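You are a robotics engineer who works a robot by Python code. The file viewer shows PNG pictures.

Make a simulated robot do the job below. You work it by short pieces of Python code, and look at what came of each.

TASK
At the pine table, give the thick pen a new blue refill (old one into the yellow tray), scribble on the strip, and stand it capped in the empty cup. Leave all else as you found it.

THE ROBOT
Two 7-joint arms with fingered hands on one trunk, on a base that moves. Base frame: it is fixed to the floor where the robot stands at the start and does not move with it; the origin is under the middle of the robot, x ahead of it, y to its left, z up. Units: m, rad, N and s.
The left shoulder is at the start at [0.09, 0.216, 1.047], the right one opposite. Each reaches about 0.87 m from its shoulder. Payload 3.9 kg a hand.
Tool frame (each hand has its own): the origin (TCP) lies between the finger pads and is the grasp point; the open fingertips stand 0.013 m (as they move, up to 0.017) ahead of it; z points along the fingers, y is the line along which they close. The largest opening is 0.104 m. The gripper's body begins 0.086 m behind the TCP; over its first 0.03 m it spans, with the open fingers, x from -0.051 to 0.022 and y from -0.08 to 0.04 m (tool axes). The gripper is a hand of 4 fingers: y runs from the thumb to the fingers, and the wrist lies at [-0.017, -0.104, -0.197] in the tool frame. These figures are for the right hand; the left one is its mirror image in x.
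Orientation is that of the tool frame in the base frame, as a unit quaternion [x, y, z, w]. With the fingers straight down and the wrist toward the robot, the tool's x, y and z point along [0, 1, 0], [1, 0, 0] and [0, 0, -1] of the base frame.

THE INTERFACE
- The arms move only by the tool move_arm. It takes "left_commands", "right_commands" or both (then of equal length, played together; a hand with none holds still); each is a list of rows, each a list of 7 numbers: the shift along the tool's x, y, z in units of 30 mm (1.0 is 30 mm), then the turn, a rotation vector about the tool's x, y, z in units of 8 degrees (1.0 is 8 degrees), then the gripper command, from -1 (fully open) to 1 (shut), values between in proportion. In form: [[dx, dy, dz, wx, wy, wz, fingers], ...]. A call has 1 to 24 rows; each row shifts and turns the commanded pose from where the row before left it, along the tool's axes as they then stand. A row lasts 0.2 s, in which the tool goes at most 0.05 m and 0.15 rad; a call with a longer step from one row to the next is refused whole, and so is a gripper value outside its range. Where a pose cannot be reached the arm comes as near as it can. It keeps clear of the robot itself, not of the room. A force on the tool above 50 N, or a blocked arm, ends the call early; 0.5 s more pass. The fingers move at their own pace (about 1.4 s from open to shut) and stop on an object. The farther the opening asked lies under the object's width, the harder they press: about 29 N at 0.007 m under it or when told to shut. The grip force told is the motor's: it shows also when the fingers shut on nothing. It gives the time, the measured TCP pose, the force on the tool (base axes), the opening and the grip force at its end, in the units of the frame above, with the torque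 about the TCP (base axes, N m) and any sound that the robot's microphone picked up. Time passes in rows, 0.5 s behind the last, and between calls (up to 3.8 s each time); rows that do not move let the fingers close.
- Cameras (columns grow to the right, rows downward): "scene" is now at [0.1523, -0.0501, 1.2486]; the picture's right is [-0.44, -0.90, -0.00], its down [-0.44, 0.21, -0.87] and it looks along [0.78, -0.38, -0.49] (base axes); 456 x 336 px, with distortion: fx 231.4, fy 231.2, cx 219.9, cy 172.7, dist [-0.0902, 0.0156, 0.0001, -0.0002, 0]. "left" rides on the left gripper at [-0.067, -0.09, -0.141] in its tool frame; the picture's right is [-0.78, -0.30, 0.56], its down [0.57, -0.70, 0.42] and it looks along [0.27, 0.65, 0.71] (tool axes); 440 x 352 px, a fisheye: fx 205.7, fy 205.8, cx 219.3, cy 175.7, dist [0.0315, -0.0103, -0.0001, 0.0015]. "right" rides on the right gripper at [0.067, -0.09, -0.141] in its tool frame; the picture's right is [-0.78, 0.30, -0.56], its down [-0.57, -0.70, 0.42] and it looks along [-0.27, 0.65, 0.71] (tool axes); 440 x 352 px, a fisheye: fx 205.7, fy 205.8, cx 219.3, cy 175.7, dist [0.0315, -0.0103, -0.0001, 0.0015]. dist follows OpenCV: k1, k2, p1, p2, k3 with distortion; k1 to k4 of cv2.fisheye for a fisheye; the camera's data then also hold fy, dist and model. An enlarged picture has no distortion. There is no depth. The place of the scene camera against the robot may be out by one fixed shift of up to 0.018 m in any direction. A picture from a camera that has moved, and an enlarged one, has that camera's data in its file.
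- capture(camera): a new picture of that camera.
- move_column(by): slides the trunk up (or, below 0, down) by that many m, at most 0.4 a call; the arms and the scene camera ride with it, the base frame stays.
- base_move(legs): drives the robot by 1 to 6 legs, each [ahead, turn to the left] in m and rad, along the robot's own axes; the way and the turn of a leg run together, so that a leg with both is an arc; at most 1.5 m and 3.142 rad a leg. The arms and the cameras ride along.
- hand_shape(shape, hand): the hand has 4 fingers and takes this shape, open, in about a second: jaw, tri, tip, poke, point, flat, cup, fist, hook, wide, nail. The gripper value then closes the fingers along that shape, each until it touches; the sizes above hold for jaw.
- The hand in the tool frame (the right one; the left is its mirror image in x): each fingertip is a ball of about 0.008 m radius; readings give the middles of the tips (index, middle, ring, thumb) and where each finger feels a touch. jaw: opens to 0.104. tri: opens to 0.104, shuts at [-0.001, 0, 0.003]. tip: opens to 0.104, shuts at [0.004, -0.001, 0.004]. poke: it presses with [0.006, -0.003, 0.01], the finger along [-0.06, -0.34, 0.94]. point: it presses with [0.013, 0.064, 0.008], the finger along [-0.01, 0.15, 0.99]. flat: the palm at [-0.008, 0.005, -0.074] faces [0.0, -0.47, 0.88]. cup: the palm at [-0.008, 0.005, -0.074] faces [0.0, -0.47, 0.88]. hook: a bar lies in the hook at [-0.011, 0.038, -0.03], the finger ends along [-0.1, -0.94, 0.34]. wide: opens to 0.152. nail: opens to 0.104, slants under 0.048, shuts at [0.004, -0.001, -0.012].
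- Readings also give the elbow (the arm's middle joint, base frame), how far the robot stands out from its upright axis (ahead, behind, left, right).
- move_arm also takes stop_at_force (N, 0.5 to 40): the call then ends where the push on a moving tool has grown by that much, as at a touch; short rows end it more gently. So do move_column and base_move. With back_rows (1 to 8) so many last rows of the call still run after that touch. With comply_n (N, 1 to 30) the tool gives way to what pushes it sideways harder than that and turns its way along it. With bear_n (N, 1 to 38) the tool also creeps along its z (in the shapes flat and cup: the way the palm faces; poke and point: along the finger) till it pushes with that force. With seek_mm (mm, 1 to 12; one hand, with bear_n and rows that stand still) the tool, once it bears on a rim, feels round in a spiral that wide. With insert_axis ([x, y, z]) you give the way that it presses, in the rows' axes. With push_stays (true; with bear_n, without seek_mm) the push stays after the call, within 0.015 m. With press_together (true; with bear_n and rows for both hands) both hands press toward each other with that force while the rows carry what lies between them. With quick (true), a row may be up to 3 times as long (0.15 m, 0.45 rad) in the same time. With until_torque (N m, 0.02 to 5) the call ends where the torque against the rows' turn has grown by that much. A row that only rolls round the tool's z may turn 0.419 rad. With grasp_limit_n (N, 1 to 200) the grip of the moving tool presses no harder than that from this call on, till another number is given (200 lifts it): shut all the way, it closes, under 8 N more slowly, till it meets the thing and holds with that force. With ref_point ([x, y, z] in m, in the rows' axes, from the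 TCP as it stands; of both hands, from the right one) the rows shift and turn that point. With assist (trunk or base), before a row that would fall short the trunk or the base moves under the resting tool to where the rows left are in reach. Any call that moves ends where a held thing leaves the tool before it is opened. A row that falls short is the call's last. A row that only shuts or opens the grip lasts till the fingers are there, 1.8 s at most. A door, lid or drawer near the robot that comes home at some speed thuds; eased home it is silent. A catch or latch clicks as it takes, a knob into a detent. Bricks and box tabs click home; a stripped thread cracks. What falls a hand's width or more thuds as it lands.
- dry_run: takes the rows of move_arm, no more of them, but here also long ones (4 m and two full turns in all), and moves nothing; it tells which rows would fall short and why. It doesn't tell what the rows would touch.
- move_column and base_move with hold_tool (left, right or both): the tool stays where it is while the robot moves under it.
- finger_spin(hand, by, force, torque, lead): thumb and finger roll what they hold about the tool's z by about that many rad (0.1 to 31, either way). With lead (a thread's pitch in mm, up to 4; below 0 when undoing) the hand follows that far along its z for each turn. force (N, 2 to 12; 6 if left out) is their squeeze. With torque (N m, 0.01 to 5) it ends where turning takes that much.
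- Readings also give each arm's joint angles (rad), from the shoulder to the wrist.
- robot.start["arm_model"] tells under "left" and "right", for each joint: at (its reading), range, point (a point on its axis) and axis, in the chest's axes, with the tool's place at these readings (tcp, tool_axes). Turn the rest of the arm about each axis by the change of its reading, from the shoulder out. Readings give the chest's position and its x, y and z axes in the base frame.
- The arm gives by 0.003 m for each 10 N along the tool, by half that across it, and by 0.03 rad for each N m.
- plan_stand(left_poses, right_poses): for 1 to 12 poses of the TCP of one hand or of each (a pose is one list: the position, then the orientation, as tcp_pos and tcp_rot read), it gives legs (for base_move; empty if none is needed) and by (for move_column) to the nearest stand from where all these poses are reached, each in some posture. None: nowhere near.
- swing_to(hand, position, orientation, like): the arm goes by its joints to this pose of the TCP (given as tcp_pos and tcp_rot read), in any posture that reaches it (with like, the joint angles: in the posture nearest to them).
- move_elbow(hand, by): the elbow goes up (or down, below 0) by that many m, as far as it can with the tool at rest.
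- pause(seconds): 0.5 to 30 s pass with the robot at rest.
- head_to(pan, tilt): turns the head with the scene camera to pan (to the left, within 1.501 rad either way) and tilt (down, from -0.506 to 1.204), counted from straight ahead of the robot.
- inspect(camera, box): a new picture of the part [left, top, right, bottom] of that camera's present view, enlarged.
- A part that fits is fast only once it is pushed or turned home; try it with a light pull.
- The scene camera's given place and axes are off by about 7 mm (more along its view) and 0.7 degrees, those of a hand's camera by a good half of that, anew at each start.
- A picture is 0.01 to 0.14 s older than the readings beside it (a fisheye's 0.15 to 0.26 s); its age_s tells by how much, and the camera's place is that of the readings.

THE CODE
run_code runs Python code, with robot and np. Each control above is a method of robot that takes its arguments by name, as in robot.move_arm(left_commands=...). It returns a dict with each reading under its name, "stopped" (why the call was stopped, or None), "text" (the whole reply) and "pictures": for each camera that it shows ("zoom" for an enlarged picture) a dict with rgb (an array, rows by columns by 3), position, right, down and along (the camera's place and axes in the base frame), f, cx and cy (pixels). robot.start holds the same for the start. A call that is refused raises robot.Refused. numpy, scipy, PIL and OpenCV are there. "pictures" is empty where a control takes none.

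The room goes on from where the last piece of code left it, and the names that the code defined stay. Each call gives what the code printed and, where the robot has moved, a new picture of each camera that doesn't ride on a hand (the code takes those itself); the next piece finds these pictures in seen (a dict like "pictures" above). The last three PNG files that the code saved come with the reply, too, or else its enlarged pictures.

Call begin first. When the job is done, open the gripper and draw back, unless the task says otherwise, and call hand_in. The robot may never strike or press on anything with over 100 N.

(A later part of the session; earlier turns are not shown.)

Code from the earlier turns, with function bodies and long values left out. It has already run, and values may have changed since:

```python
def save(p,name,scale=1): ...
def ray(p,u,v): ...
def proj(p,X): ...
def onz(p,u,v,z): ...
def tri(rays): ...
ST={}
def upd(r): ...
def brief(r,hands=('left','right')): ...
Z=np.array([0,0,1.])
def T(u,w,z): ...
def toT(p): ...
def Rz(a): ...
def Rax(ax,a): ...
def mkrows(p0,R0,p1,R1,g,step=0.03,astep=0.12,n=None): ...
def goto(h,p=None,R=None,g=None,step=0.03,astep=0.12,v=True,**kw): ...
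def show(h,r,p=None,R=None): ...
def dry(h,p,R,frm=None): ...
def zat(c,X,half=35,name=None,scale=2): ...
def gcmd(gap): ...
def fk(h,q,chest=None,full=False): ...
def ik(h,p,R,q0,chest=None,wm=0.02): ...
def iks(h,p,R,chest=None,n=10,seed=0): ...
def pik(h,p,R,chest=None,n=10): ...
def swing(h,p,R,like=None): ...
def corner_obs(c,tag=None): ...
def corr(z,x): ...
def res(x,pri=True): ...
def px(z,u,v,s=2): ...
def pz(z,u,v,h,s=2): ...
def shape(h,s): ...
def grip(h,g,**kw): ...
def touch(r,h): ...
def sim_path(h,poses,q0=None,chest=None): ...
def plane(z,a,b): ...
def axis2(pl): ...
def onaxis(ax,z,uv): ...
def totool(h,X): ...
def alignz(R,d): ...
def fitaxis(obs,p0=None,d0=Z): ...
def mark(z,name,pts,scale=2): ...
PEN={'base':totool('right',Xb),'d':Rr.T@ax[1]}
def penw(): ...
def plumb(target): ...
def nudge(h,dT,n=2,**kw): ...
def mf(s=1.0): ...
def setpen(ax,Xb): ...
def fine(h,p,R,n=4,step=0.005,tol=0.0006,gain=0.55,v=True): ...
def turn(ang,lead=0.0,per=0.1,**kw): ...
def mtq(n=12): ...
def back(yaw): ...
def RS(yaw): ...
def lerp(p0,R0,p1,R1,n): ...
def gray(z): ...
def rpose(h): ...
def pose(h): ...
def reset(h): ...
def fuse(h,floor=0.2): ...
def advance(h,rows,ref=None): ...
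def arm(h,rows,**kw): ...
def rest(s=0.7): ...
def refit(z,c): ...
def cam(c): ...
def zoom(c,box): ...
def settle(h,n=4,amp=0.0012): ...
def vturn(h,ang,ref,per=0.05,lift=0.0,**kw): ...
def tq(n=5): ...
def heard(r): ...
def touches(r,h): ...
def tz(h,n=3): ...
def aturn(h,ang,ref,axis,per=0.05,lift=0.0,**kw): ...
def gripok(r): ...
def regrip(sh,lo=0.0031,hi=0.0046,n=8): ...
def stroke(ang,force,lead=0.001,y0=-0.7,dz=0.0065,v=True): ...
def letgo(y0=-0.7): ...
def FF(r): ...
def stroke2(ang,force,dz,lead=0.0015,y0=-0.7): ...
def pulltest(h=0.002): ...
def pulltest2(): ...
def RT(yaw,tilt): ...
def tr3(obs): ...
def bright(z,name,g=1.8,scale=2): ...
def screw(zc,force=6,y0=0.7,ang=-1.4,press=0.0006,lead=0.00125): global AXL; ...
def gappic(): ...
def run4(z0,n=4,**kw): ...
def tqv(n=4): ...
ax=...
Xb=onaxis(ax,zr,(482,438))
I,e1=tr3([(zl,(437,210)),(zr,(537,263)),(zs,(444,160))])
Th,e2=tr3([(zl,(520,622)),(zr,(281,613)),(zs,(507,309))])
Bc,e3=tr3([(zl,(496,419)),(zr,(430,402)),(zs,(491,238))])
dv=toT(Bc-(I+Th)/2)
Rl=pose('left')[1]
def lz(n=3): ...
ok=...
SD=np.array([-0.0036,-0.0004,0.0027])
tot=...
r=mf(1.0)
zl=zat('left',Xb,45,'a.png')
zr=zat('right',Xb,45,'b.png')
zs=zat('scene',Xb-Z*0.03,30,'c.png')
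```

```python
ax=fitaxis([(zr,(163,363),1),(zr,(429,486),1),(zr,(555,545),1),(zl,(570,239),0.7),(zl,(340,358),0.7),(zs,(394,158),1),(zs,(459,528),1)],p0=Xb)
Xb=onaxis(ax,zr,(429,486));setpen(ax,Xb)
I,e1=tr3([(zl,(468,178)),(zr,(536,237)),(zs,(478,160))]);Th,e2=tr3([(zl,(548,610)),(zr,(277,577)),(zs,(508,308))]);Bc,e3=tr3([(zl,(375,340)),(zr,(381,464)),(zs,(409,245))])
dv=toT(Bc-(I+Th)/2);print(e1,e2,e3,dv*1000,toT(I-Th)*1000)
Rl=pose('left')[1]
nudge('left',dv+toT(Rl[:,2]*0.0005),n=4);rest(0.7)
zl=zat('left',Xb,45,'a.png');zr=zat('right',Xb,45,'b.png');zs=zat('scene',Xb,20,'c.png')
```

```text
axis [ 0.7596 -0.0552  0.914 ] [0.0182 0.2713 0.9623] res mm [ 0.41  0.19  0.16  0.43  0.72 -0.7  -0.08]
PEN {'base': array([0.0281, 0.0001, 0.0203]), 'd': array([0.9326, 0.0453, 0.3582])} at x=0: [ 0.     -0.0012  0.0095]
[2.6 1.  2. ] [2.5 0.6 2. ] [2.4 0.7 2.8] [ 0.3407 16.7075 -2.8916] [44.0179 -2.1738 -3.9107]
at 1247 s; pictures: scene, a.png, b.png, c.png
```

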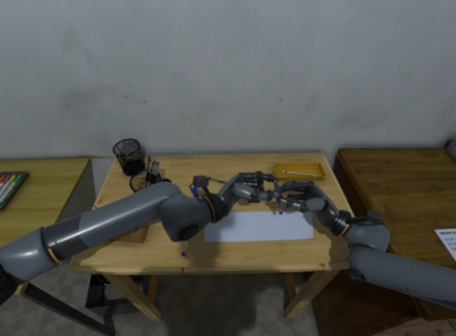

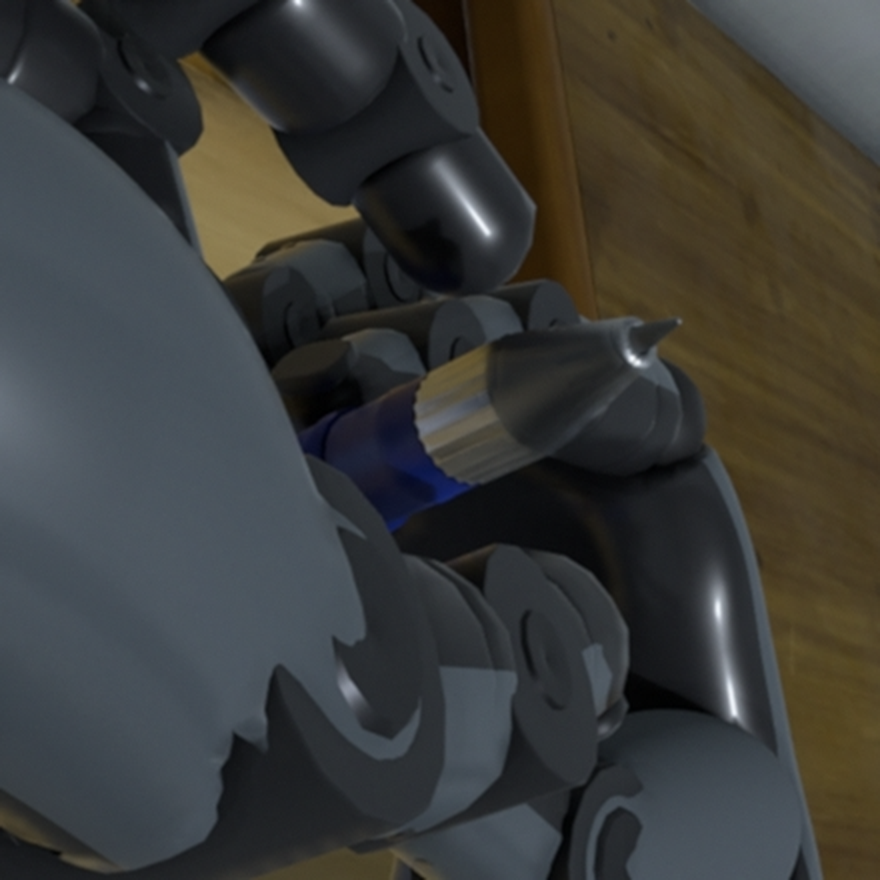

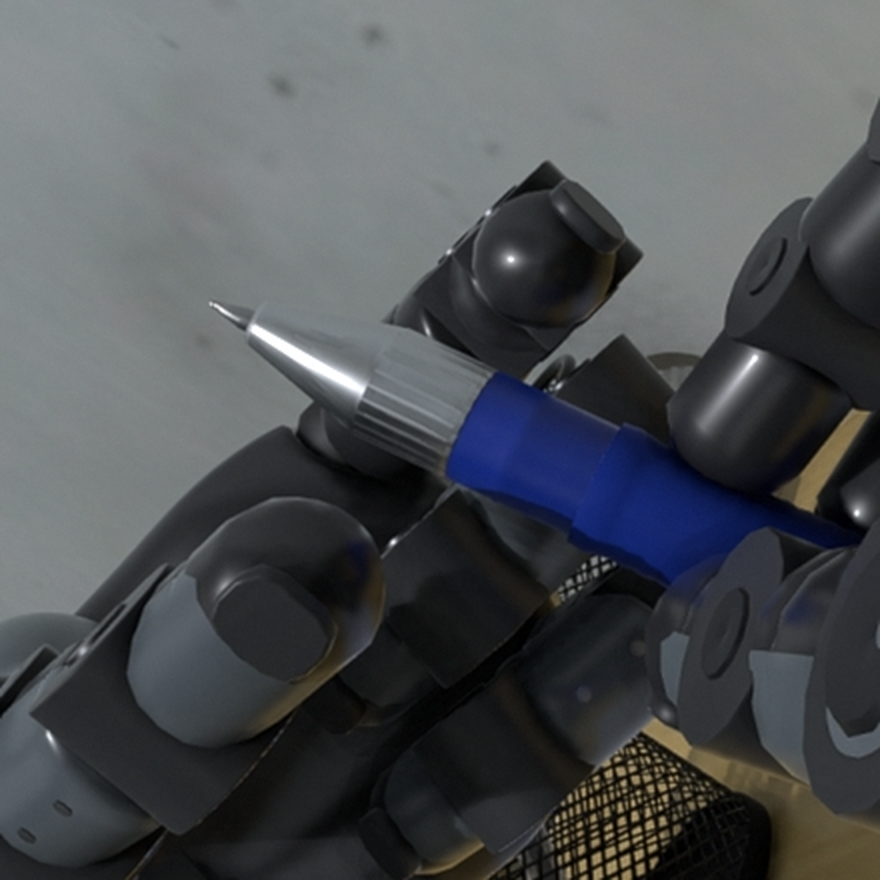

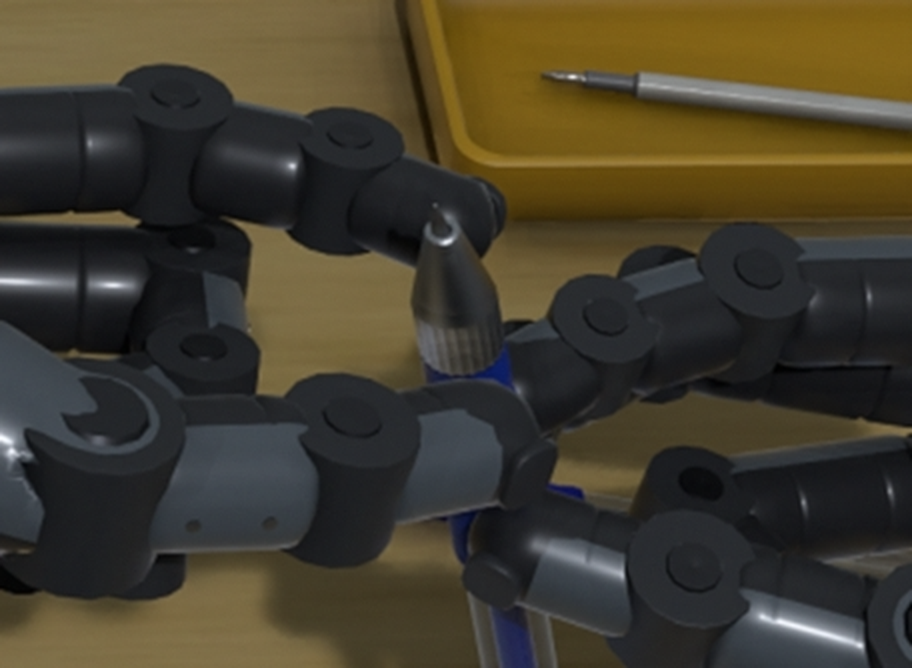

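```python
arm('left',[[0,0,0,0,0,0,gcmd(g)] for g in (0.022,0.017,0.014)],grasp_limit_n=6)
arm('left',[[0,0,0,0,0,0,1.0]],grasp_limit_n=6);r=mf(0.8)
z=lz();print(z)
if 0.0015<z<0.0048:
    arm('right',[[0,0,0,0,0,0,1.0]],grasp_limit_n=8);r=mf(0.8)
    for k in range(5):
        F=FF(r)
        nudge('left',(float(np.clip(F[0]*0.0008,-0.0005,0.0005)),-0.0027,0.0009-0.0002*k),n=2);r=mf(0.8);z=lz(2);print('   lz',z)
        if not 0.001<z<0.0055: break
print(tz('right'))
zl=zat('left',Xb,45,'a.png');zr=zat('right',Xb,45,'b.png');zs=zat('scene',Xb-Z*0.03,30,'c.png')
```

```text
meanF L [0.0793 0.1422 0.16  ] R [-0.0122  0.2593 -0.52  ] L [ 0.7584 -0.0531  0.9121] R [ 0.7603 -0.0733  0.8824] gaps 0.0093 0.0054 gf 6.0 16.2
    ['left_touch: [[-0.0063, 0.0046, 0.0039], -, -, [-0.0017, -0.0046, 0.0017]]'] ['right_touch: [[0.0069, 0.0039, 0.0061], [-0.0114, 0.0043, 0.0019], -, [-0.0009, -0.0073, 0.0037]]']
0.0028166666666666665
meanF L [-0.1956  0.2723  0.13  ] R [ 0.3667 -0.0576 -0.62  ] L [ 0.7584 -0.0531  0.9121] R [ 0.7603 -0.0733  0.8824] gaps 0.0085 0.0054 gf 5.5 7.6
    ['left_touch: [[-0.0056, 0.005, 0.0037], -, -, [-0.0025, -0.0048, 0.0022]]'] ['right_touch: [[0.0067, 0.0041, 0.0077], [-0.0109, 0.0039, 0.0027], -, [-0.0014, -0.0086, 0.0048]]']
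meanF L [-0.3786  0.5066  0.2   ] R [ 0.3716 -0.8987 -0.13  ] L [ 0.7583 -0.0557  0.9128] R [ 0.7603 -0.0733  0.8824] gaps 0.0084 0.0053 gf 5.9 8.3
    ['left_touch: [[-0.0061, 0.0043, 0.0039], -, -, [-0.0012, -0.0055, 0.002]]'] ['right_touch: [[0.007, 0.0046, 0.0076], [-0.0114, 0.0041, 0.0033], -, [-0.0011, -0.008, 0.004]]']
   lz 0.00325
meanF L [ 0.3496  1.0113 -0.24  ] R [-0.0149 -1.2586  0.24  ] L [ 0.7579 -0.0585  0.9137] R [ 0.7603 -0.0733  0.8824] gaps 0.0084 0.0054 gf 6.1 8.2
    ['left_touch: [[-0.0057, 0.0034, 0.0041], -, -, [-0.002, -0.0057, 0.0027]]'] ['right_touch: [[0.0069, 0.0045, 0.0066], [-0.0116, 0.0044, 0.0044], -, [-0.001, -0.0083, 0.0042]]']
   lz 0.0037749999999999997
meanF L [-0.1022  1.2303 -0.43  ] R [ 0.02   -1.2049  0.03  ] L [ 0.7578 -0.0612  0.9142] R [ 0.7603 -0.0733  0.8824] gaps 0.0097 0.0052 gf 6.3 7.7
    ['left_touch: [[-0.0059, 0.0055, 0.0039], -, -, [-0.0022, -0.004, 0.0024]]'] ['right_touch: [[0.0063, 0.0043, 0.0068], [-0.011, 0.0034, 0.0044], -, [-0.0009, -0.0081, 0.0033]]']
   lz 0.0031999999999999997
meanF L [-0.2326  0.7973 -0.14  ] R [ 0.4509 -0.725   0.11  ] L [ 0.7578 -0.064   0.9144] R [ 0.7603 -0.0733  0.8824] gaps 0.0106 0.0069 gf 6.0 7.2
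    ['left_touch: [[-0.0048, 0.0049, 0.0036], -, -, [-0.0022, -0.006, 0.0013]]'] ['right_touch: [[0.008, 0.0045, 0.0067], [-0.0115, 0.004, 0.0057], -, [-0.0014, -0.0076, 0.0047]]']
   lz 0.0031000000000000003
meanF L [-0.0716  0.6294 -0.14  ] R [-0.0741 -0.762  -0.23  ] L [ 0.7575 -0.0667  0.9147] R [ 0.7603 -0.0733  0.8824] gaps 0.009 0.0072 gf 6.5 8.0
    ['left_touch: [[-0.0061, 0.0046, 0.0024], -, -, [-0.0013, -0.0062, 0.0023]]'] ['right_touch: [[0.008, 0.0041, 0.006], [-0.0109, 0.0038, 0.0054], -, [0.0001, -0.0076, 0.0047]]']
   lz 0.0017749999999999999
[[ 0.008   0.0042  0.0062]
 [-0.011   0.0028  0.006 ]
 [    nan     nan     nan]
 [-0.0002 -0.0077  0.0048]]
at 1267 s; pictures: scene, a.png, b.png, c.png
```

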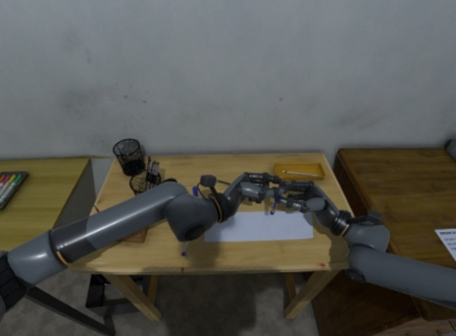

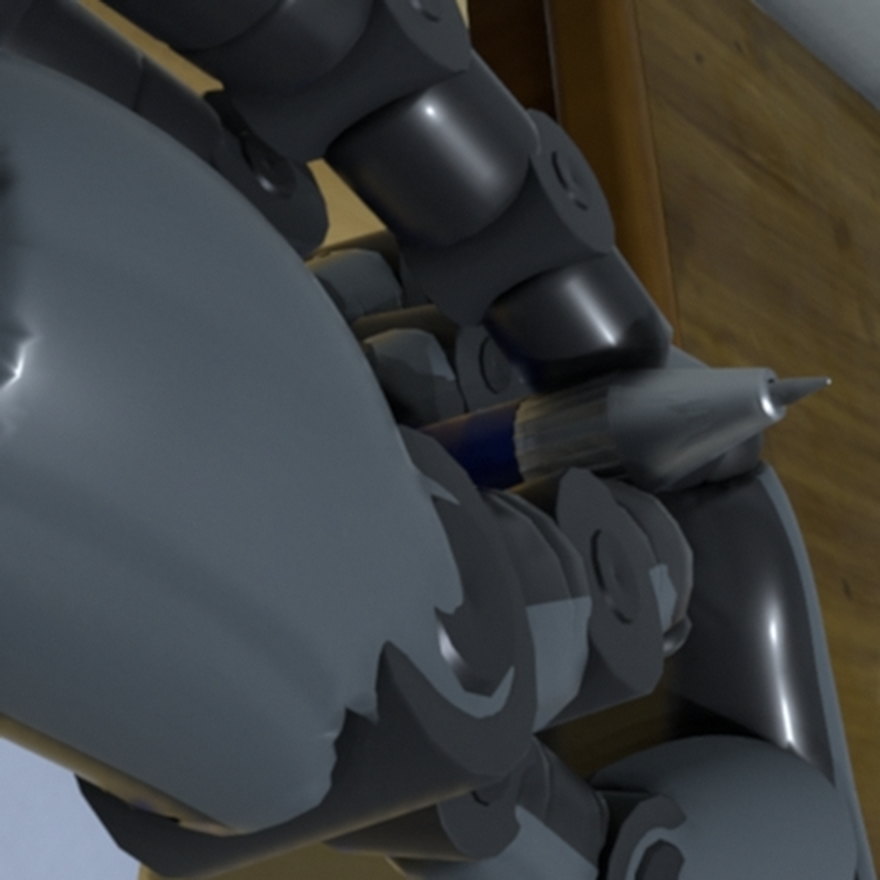

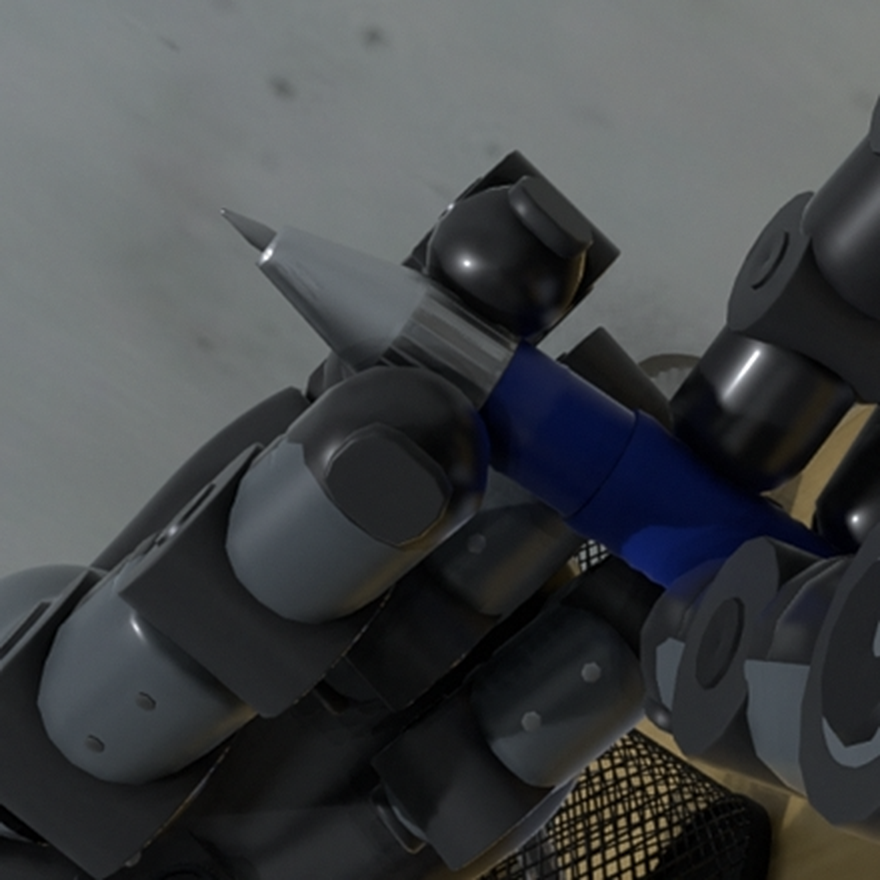

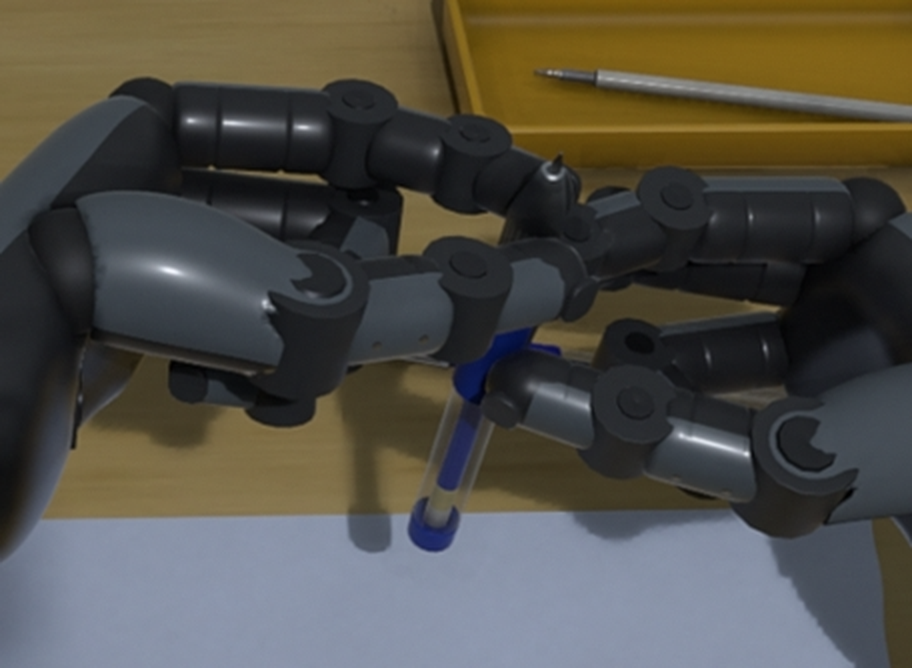

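```python
arm('right',[[0,0,0,0,0,0,gcmd(g)] for g in np.linspace(0.010,0.022,4)]);r=mf(1.0);print(lz())
zr=zat('right',Xb-Z*0.02,55,'b.png');zs=zat('scene',Xb-Z*0.03,30,'c.png')
```

```text
meanF L [-0.2308  0.0289 -0.18  ] R [ 0.2054 -0.0794  0.23  ] L [ 0.7575 -0.0667  0.9147] R [ 0.7603 -0.0733  0.8824] gaps 0.0097 0.0234 gf 6.1 0.0
    ['left_touch: [[-0.0054, 0.004, 0.0034], -, -, [-0.0019, -0.0051, 0.0022]]'] []
0.0027333333333333333
at 1272 s; pictures: scene, b.png, c.png
```

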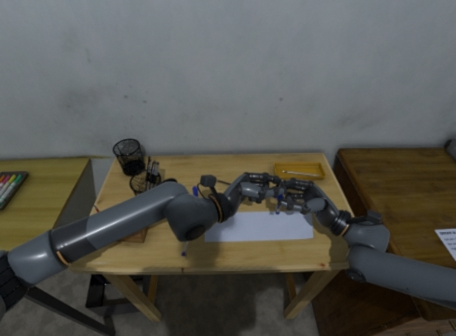

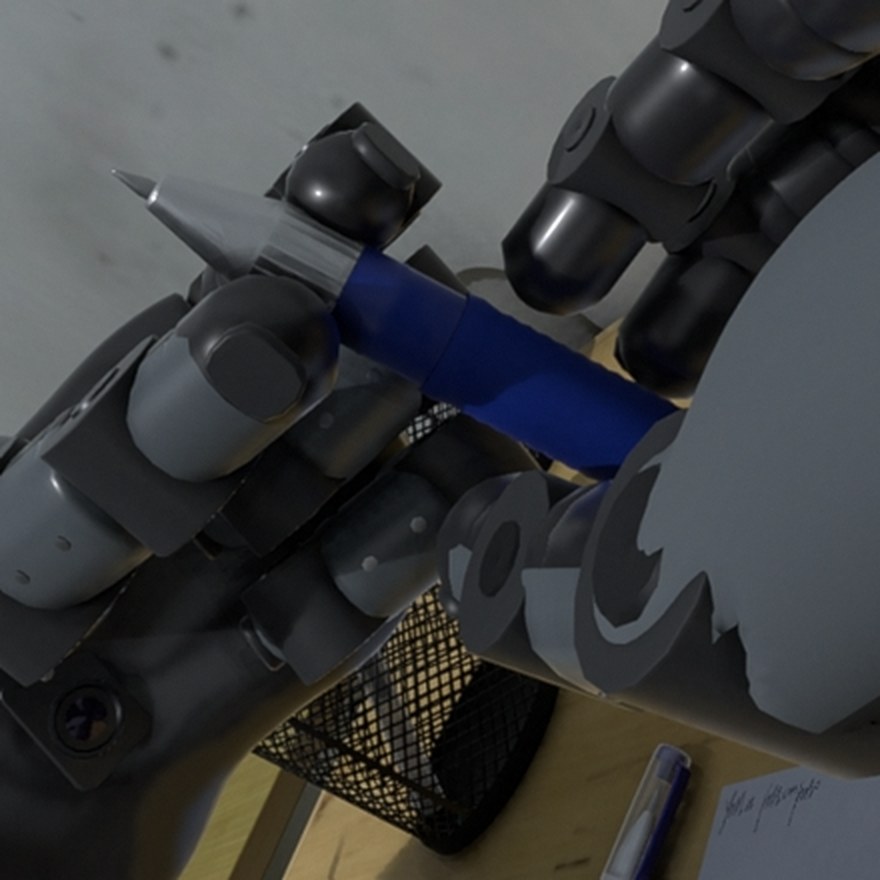

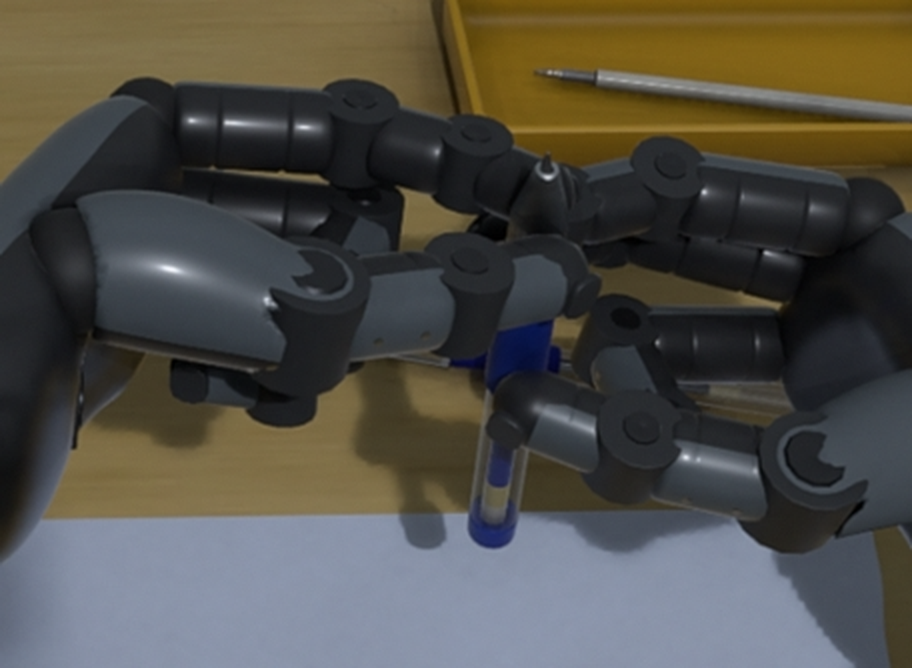

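```python
ax=fitaxis([(zr,(110,171),1),(zr,(452,343),1),(zr,(640,438),1),(zs,(547,155),1),(zs,(519,360),1),(zs,(493,527),1)],p0=Xb)
Xt=onaxis(ax,zr,(110,171));Xb=Xt-ax[1]*0.0294;setpen(ax,Xb)
p,R=pose('right')
dt=np.array([1,0.03,0.05]);dt/=np.linalg.norm(dt)
a=np.cross(R@dt,ax[1]);R2=Rax(a,np.arcsin(np.linalg.norm(a)))@R
p2=Xb-R2@(np.array([0,-0.0012,0.0044])+dt*0.032)
print(toT(p2-p)*1000,np.degrees(np.linalg.norm(a)))
goto('right',p2,R2,step=0.002,astep=0.03);rest(0.6)
arm('right',[[0,0,0,0,0,0,gcmd(g)] for g in (0.018,0.015)],grasp_limit_n=7)
arm('right',[[0,0,0,0,0,0,1.0]],grasp_limit_n=7);r=mf(0.8);print(tz('right',4),lz())
```

```text
axis [ 0.7582 -0.068   0.9122] [-0.0547  0.0989  0.9936] res mm [ 0.01 -0.02  0.01  0.12 -0.25  0.12]
PEN {'base': array([ 0.0309, -0.0014,  0.0083]), 'd': array([ 0.9815, -0.0269,  0.1896])} at x=0: [ 0.     -0.0005  0.0023]
[ 0.6993 -2.1385  0.0222] 8.671892918427398
right T=[ 0.761  -0.0754  0.8824] F=[0.1898 0.0629 0.1   ] tq=[ 0.0126 -0.0063  0.01  ] gap=0.0234 gf=0.1 err=[0. 0. 0.]mm 0.000rad stopped: None
    ["right joints allow a turn about the tool's z of: [0.873, -5.934]"]
meanF L [ 0.7492 -0.131   0.1   ] R [-0.0037 -0.3067  0.31  ] L [ 0.7575 -0.0667  0.9147] R [ 0.7611 -0.0756  0.8821] gaps 0.0088 0.0122 gf 6.0 7.4
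    ['left_touch: [[-0.006, 0.0054, 0.0033], -, -, [-0.0021, -0.0046, 0.003]]'] ['right_touch: [[0.0076, 0.0066, 0.0029], [-0.0113, 0.0057, 0.0035], -, [-0.0005, -0.0061, 0.0044]]']
[[ 0.0079  0.0071  0.003 ]
 [-0.011   0.0059  0.0029]
 [    nan     nan     nan]
 [-0.     -0.0062  0.0035]] 0.002933333333333333
at 1281 s; pictures: scene
```

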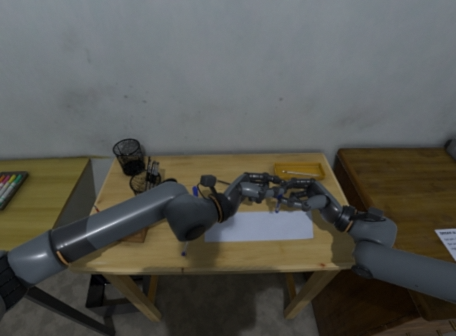

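```python
def rz(n=4):
    t=tz('right',n);zm=(t[0,2]+t[1,2])/4+t[3,2]/2;print(t[[0,1,3]].round(4).tolist(),round(zm,4),'gf',ST['right_grip_force'],'gap',ST['right_finger_gap'],FF(ST).round(2));return zm
for f in (11,15):
    arm('right',[[0,0,0,0,0,0,1.0]],grasp_limit_n=f);zm=rz()
    if not 0.002<zm<0.0048: break
rest(2);rz()
```

```text
[[0.008, 0.007, 0.003], [-0.0112, 0.0058, 0.0031], [0.0001, -0.006, 0.003]] 0.003 gf 11.1 gap 0.0119 [ 0.51 -0.28 -0.31]
[[0.008, 0.007, 0.0029], [-0.011, 0.0059, 0.0033], [0.0002, -0.0058, 0.0028]] 0.0029 gf 15.0 gap 0.0111 [ 0.63  0.43 -0.11]
[[0.008, 0.0071, 0.0031], [-0.0111, 0.0059, 0.0027], [0.0001, -0.0061, 0.003]] 0.003 gf 15.1 gap 0.0111 [0.66 0.32 0.  ]
at 1290 s; pictures: scene
```

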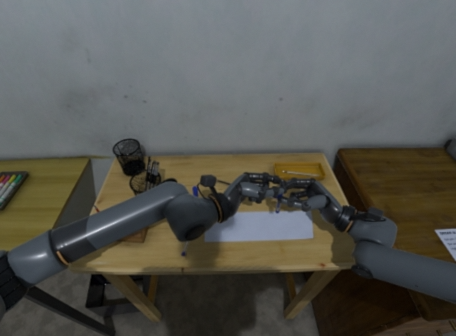

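```python
nudge('left',(0.0006,0.0002,0),n=1)
arm('left',[[0,0,0,0,0,0,1.0]],grasp_limit_n=10);z=lz(4);print('lz',z)
SD=np.array([-0.0038,-0.0002,0.003]);tot=0
if 0.0018<z<0.0042:
  for k in range(5):
    r=aturn('left',-0.04,SD,penw()[1],per=0.02);heard(r);tot+=0.04;t,r=tqv(6);z=lz(2);print('  ',tot,'lz',round(z,4))
    if t<-0.065 or not 0.0015<z<0.0046 or np.linalg.norm(FF(r)[:2])>1.6: break
rz()
```

```text
lz 0.0029874999999999997
tq 0.003 F [0.88 0.24 0.16] gf 9.7 14.6 ['left_touch: [[-0.0062, 0.0055, 0.0023], -, -, [-0.0024, -0.005, 0.0027]]'] ['right_touch: [[0.008, 0.0074, 0.0032], [-0.0117, 0.0059, 0.0021], -, [-0.0008, -0.0065, 0.0028]]']
   0.04 lz 0.003
tq -0.006 F [ 0.63  0.06 -0.08] gf 9.9 15.1 ['left_touch: [[-0.0061, 0.0053, 0.0044], -, -, [-0.0026, -0.0052, 0.0031]]'] ['right_touch: [[0.0076, 0.0065, 0.003], [-0.011, 0.0064, 0.0025], -, [-0.0001, -0.0063, 0.0028]]']
   0.08 lz 0.0035
tq -0.013 F [ 0.21 -0.02  0.05] gf 10.5 15.2 ['left_touch: [[-0.0068, 0.0056, 0.0041], -, -, [-0.0021, -0.0048, 0.0018]]'] ['right_touch: [[0.0078, 0.0068, 0.0029], [-0.011, 0.0061, 0.0029], -, [0.0001, -0.0063, 0.0031]]']
   0.12 lz 0.0031
tq -0.029 F [0.63 0.1  0.03] gf 9.9 15.2 ['left_touch: [[-0.0057, 0.0047, 0.0044], -, -, [-0.0025, -0.0052, 0.0022]]'] ['right_touch: [[0.0078, 0.0068, 0.0028], [-0.0111, 0.0061, 0.0028], -, [-0.0002, -0.0058, 0.0034]]']
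   0.16 lz 0.0034
tq -0.022 F [ 0.56 -0.04  0.17] gf 9.6 14.7 ['left_touch: [[-0.0061, 0.0053, 0.0044], -, -, [-0.0016, -0.0055, 0.0017]]'] ['right_touch: [[0.008, 0.0072, 0.0023], [-0.0105, 0.0054, 0.0027], -, [0.0001, -0.006, 0.0016]]']
   0.2 lz 0.0032
[[0.0081, 0.0072, 0.0032], [-0.0108, 0.006, 0.0031], [0.0002, -0.0058, 0.0019]] 0.0025 gf 15.1 gap 0.011 [0.39 0.27 0.33]
at 1319 s; pictures: scene
```

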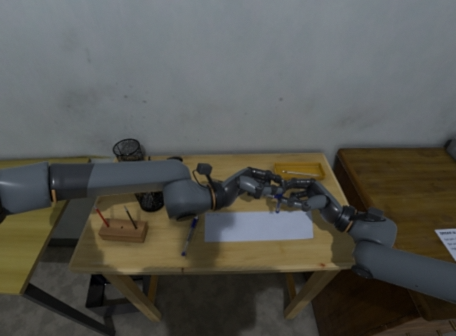

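```python
PEN['base']=np.array([0,0.0,0.0032])+np.array([1,0.03,0.02])*0.032;PEN['d']=pose('right')[1].T@ax[1]
print(PEN,toT(penw()[0]),toT(pose('left')[0]+pose('left')[1]@SD))
arm('left',[[0,0,0,0,0,0,1.0]],grasp_limit_n=12);print(lz())
REFP=np.array([0.0,0.0002,0.003])
ims=[]
for k in range(6):
    r=aturn('right',0.07,REFP,ax[1],per=0.035);heard(r);tot+=0.07;t,r=tqv(6);z=lz(2);zm=rz(2);print('  ',round(tot,2),'lz',round(z,4))
    F=FF(ST)
    if t<-0.068 or not 0.0012<z<0.0048 or not 0.001<zm<0.005 or np.linalg.norm(F[:2])>2: break
zr=zat('right',Xb,35,'b.png');zs=zat('scene',Xb-Z*0.03,30,'c.png')
```

```text
{'base': array([0.032 , 0.001 , 0.0038]), 'd': array([0.9983, 0.0301, 0.0495])} [ 0.7593 -0.0702  0.9138] [ 0.7589 -0.0695  0.9184]
0.0031000000000000003
tq -0.009 F [ 0.65 -0.18 -0.17] gf 12.7 15.0 ['left_touch: [[-0.0062, 0.0051, 0.0023], -, -, [-0.0027, -0.0055, 0.001]]'] ['right_touch: [[0.0077, 0.0067, 0.0029], [-0.0112, 0.0063, 0.0036], -, [0.0003, -0.0056, 0.0031]]']
[[0.0086, 0.0066, 0.0028], [-0.011, 0.0068, 0.0032], [-0.0001, -0.0061, 0.0026]] 0.0028 gf 14.9 gap 0.0107 [ 0.37 -0.18  0.08]
   0.27 lz 0.0017
tq 0.000 F [-0.82 -0.41  0.05] gf 5.3 15.1 ['left_touch: [[-0.0052, 0.0039, -0.0053], -, -, [-0.0002, -0.0035, -0.0048]]'] ['right_touch: [[0.0084, 0.0076, 0.0066], [-0.0107, 0.0059, 0.0028], -, [-0.0006, -0.0049, 0.0029]]']
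[[0.0078, 0.0082, 0.0061], [-0.0098, 0.0062, 0.0018], [-0.0012, -0.0047, 0.0028]] 0.0034 gf 14.8 gap 0.0101 [-0.96 -0.43  0.34]
   0.34 lz -0.0046
at 1333 s; pictures: scene, b.png, c.png
```

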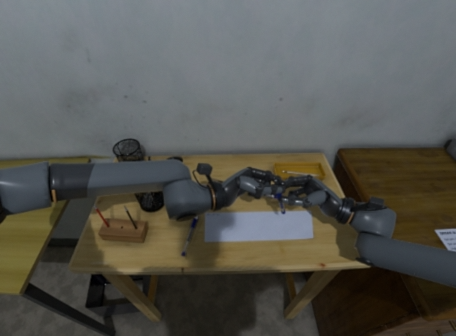

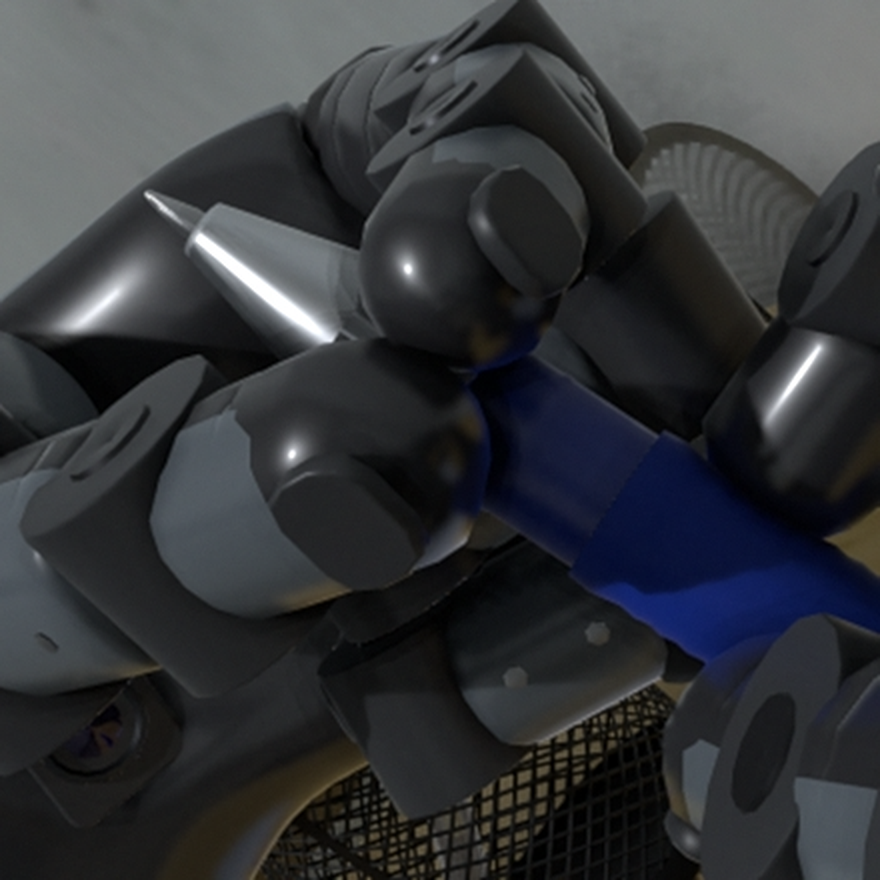

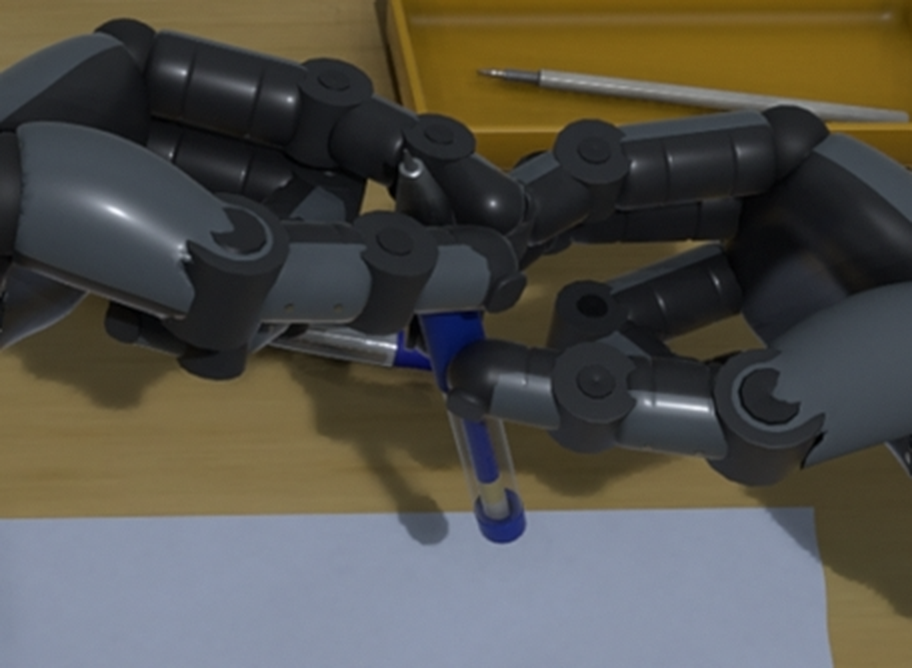

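```python
arm('left',[[0,0,0,0,0,0,gcmd(g)] for g in (0.004,0.008,0.012,0.016,0.02,0.03)],grasp_limit_n=6);r=mf(1.0);rz()
p,R=pose('left');c=p+R@SD
Rs=RS(0.0)
r=goto('left',c+T(0,0.010,-0.002)-Rs@SD,Rs,step=0.003,astep=0.04,stop_at_force=1.5);print(r['left_joint angles']);rest(0.8)
zl=zat('left',Xb,45,'a.png');zr=zat('right',Xb,45,'b.png');zs=zat('scene',Xb-Z*0.03,30,'c.png')
```

```text
meanF L [ 0.3131  0.0406 -0.03  ] R [-0.0055  0.4933  0.25  ] L [ 0.7587 -0.0664  0.9147] R [ 0.7614 -0.0756  0.8821] gaps 0.0313 0.0095 gf 0.2 14.4
    [] ['right_touch: [[0.0072, 0.0084, 0.0061], [-0.011, 0.0064, 0.0017], -, [-0.0004, -0.0049, 0.0032]]']
[[0.0078, 0.0079, 0.0059], [-0.0101, 0.0062, 0.0017], [-0.0007, -0.0048, 0.0028]] 0.0033 gf 15.1 gap 0.0095 [0.09 0.28 0.08]
left T=[ 0.7578 -0.0566  0.9126] F=[ 0.1258 -0.3797  0.    ] tq=[ 0.0285  0.0094 -0.04  ] gap=0.0313 gf=0.0 err=[ 0.  0. -0.]mm 0.000rad stopped: None
    ["left joints allow a turn about the tool's z of: [2.793, -6.283]"]
[0.478, 0.674, -0.808, 1.85, -2.304, 0.244, -1.363]
at 1342 s; pictures: scene, a.png, b.png, c.png
```

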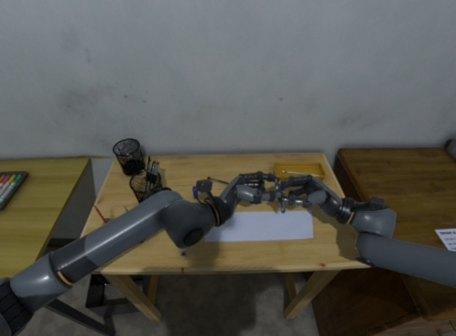

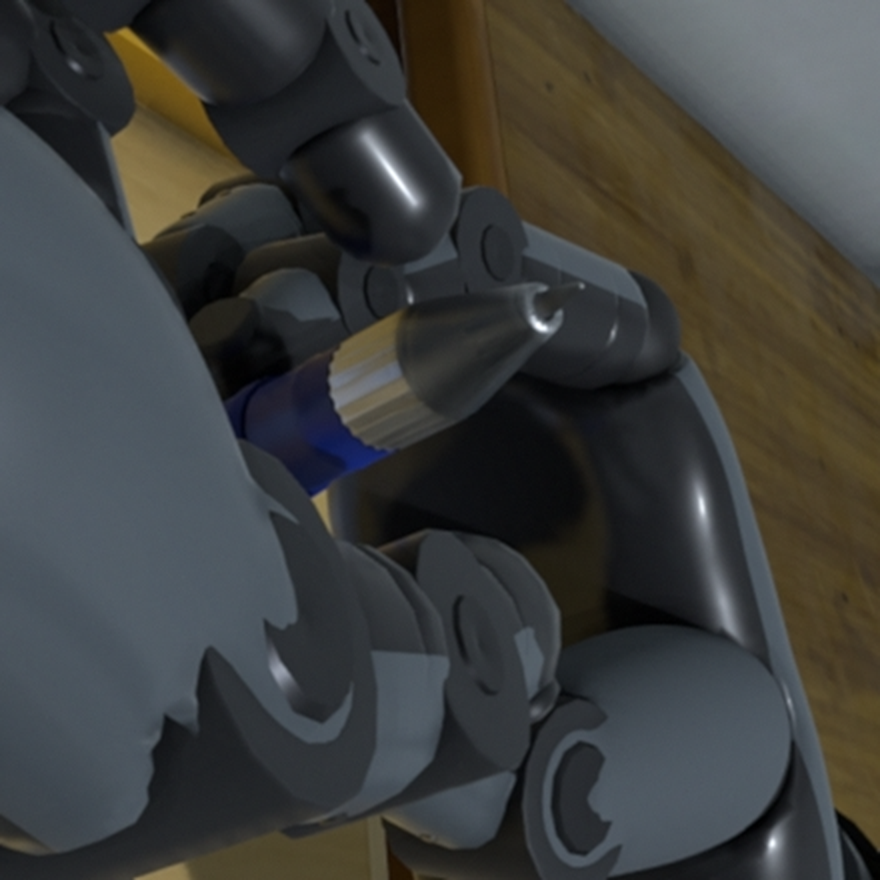

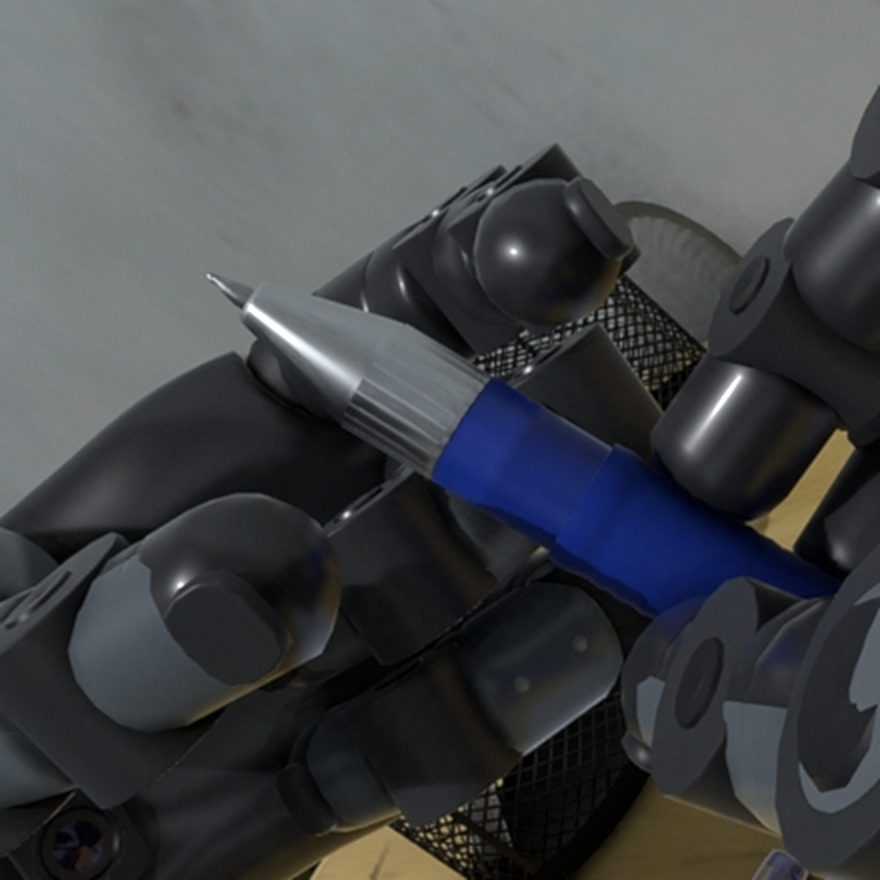

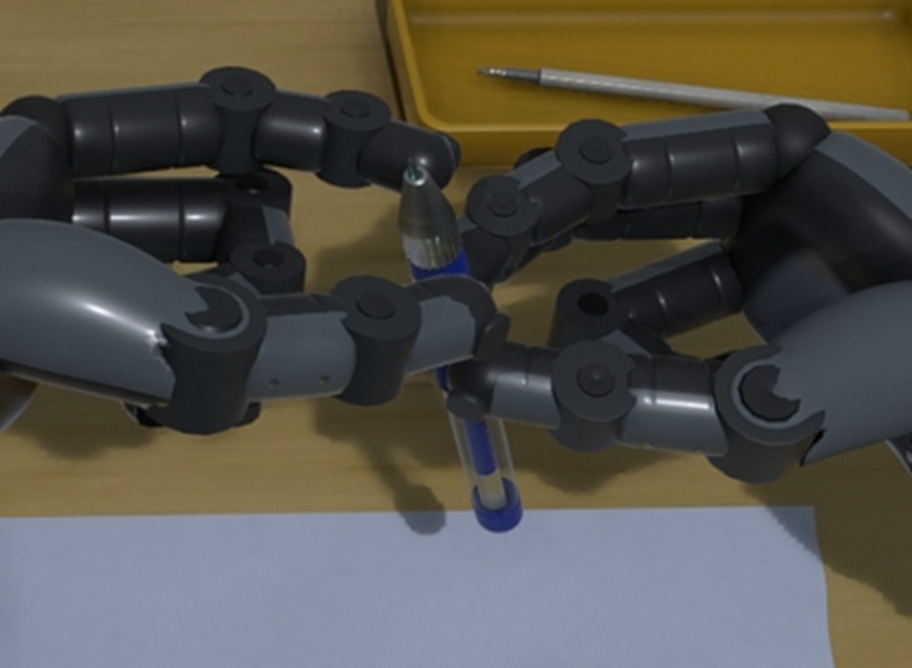

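```python
ax=fitaxis([(zr,(207,275),1),(zr,(461,429),1),(zr,(582,502),1),(zl,(584,286),0.7),(zl,(368,395),0.7),(zs,(410,159),1),(zs,(498,512),1)],p0=Xb)
Xb=onaxis(ax,zr,(461,429));setpen(ax,Xb)
I,e1=tr3([(zl,(386,188)),(zr,(548,255)),(zs,(420,158))]);Th,e2=tr3([(zl,(470,622)),(zr,(252,582)),(zs,(454,316))]);Bc,e3=tr3([(zl,(402,376)),(zr,(416,402)),(zs,(433,240))])
dv=toT(Bc-(I+Th)/2);print(e1,e2,e3,dv*1000,toT(I-Th)*1000)
Rl=pose('left')[1]
nudge('left',dv+toT(Rl[:,2]*0.0004),n=2);rest(0.7)
arm('left',[[0,0,0,0,0,0,gcmd(g)] for g in (0.022,0.017,0.014)],grasp_limit_n=6)
arm('left',[[0,0,0,0,0,0,1.0]],grasp_limit_n=6);r=mf(0.8)
z=lz(4);print(z)
if 0.002<z<0.0042:
    arm('right',[[0,0,0,0,0,0,gcmd(g)] for g in np.linspace(0.010,0.024,5)],grasp_limit_n=7);r=mf(1.0);print(lz())
zr=zat('right',Xb-Z*0.02,55,'b.png');zs=zat('scene',Xb-Z*0.03,30,'c.png')
```

```text
axis [ 0.7608 -0.0592  0.9139] [-0.0279  0.3017  0.953 ] res mm [-1.04 -0.56 -0.36 -1.42 -1.56  1.67  0.19]
PEN {'base': array([0.0308, 0.0039, 0.0141]), 'd': array([0.9651, 0.0836, 0.2481])} at x=0: [0.     0.0013 0.0062]
[1.  1.1 1.1] [1.6 1.9 2.3] [0.5 2.2 2.2] [ 0.8312  0.7927 -1.2742] [45.922  -1.7631 -4.6871]
meanF L [0.424  0.1194 0.41  ] R [-0.6165  0.0801  0.05  ] L [ 0.7587 -0.0561  0.9113] R [ 0.7613 -0.0758  0.8819] gaps 0.0022 0.0116 gf 6.6 15.1
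    ['left_touch: [[-0.0051, 0.0052, 0.0027], -, -, [-0.0002, -0.0054, 0.0015]]'] ['right_touch: [[0.0072, 0.0066, 0.0066], [-0.0101, 0.006, 0.0021], -, [-0.0008, -0.005, 0.0024]]']
0.00235
meanF L [ 0.0319  0.1581 -0.14  ] R [-0.1168  0.0982  0.1   ] L [ 0.7587 -0.0561  0.9113] R [ 0.7613 -0.0758  0.8819] gaps 0.0042 0.0239 gf 6.2 0.1
    ['left_touch: [[-0.0054, 0.005, 0.0018], -, -, [-0.0019, -0.0054, 0.001]]'] []
0.0016333333333333334
at 1353 s; pictures: scene, b.png, c.png
```

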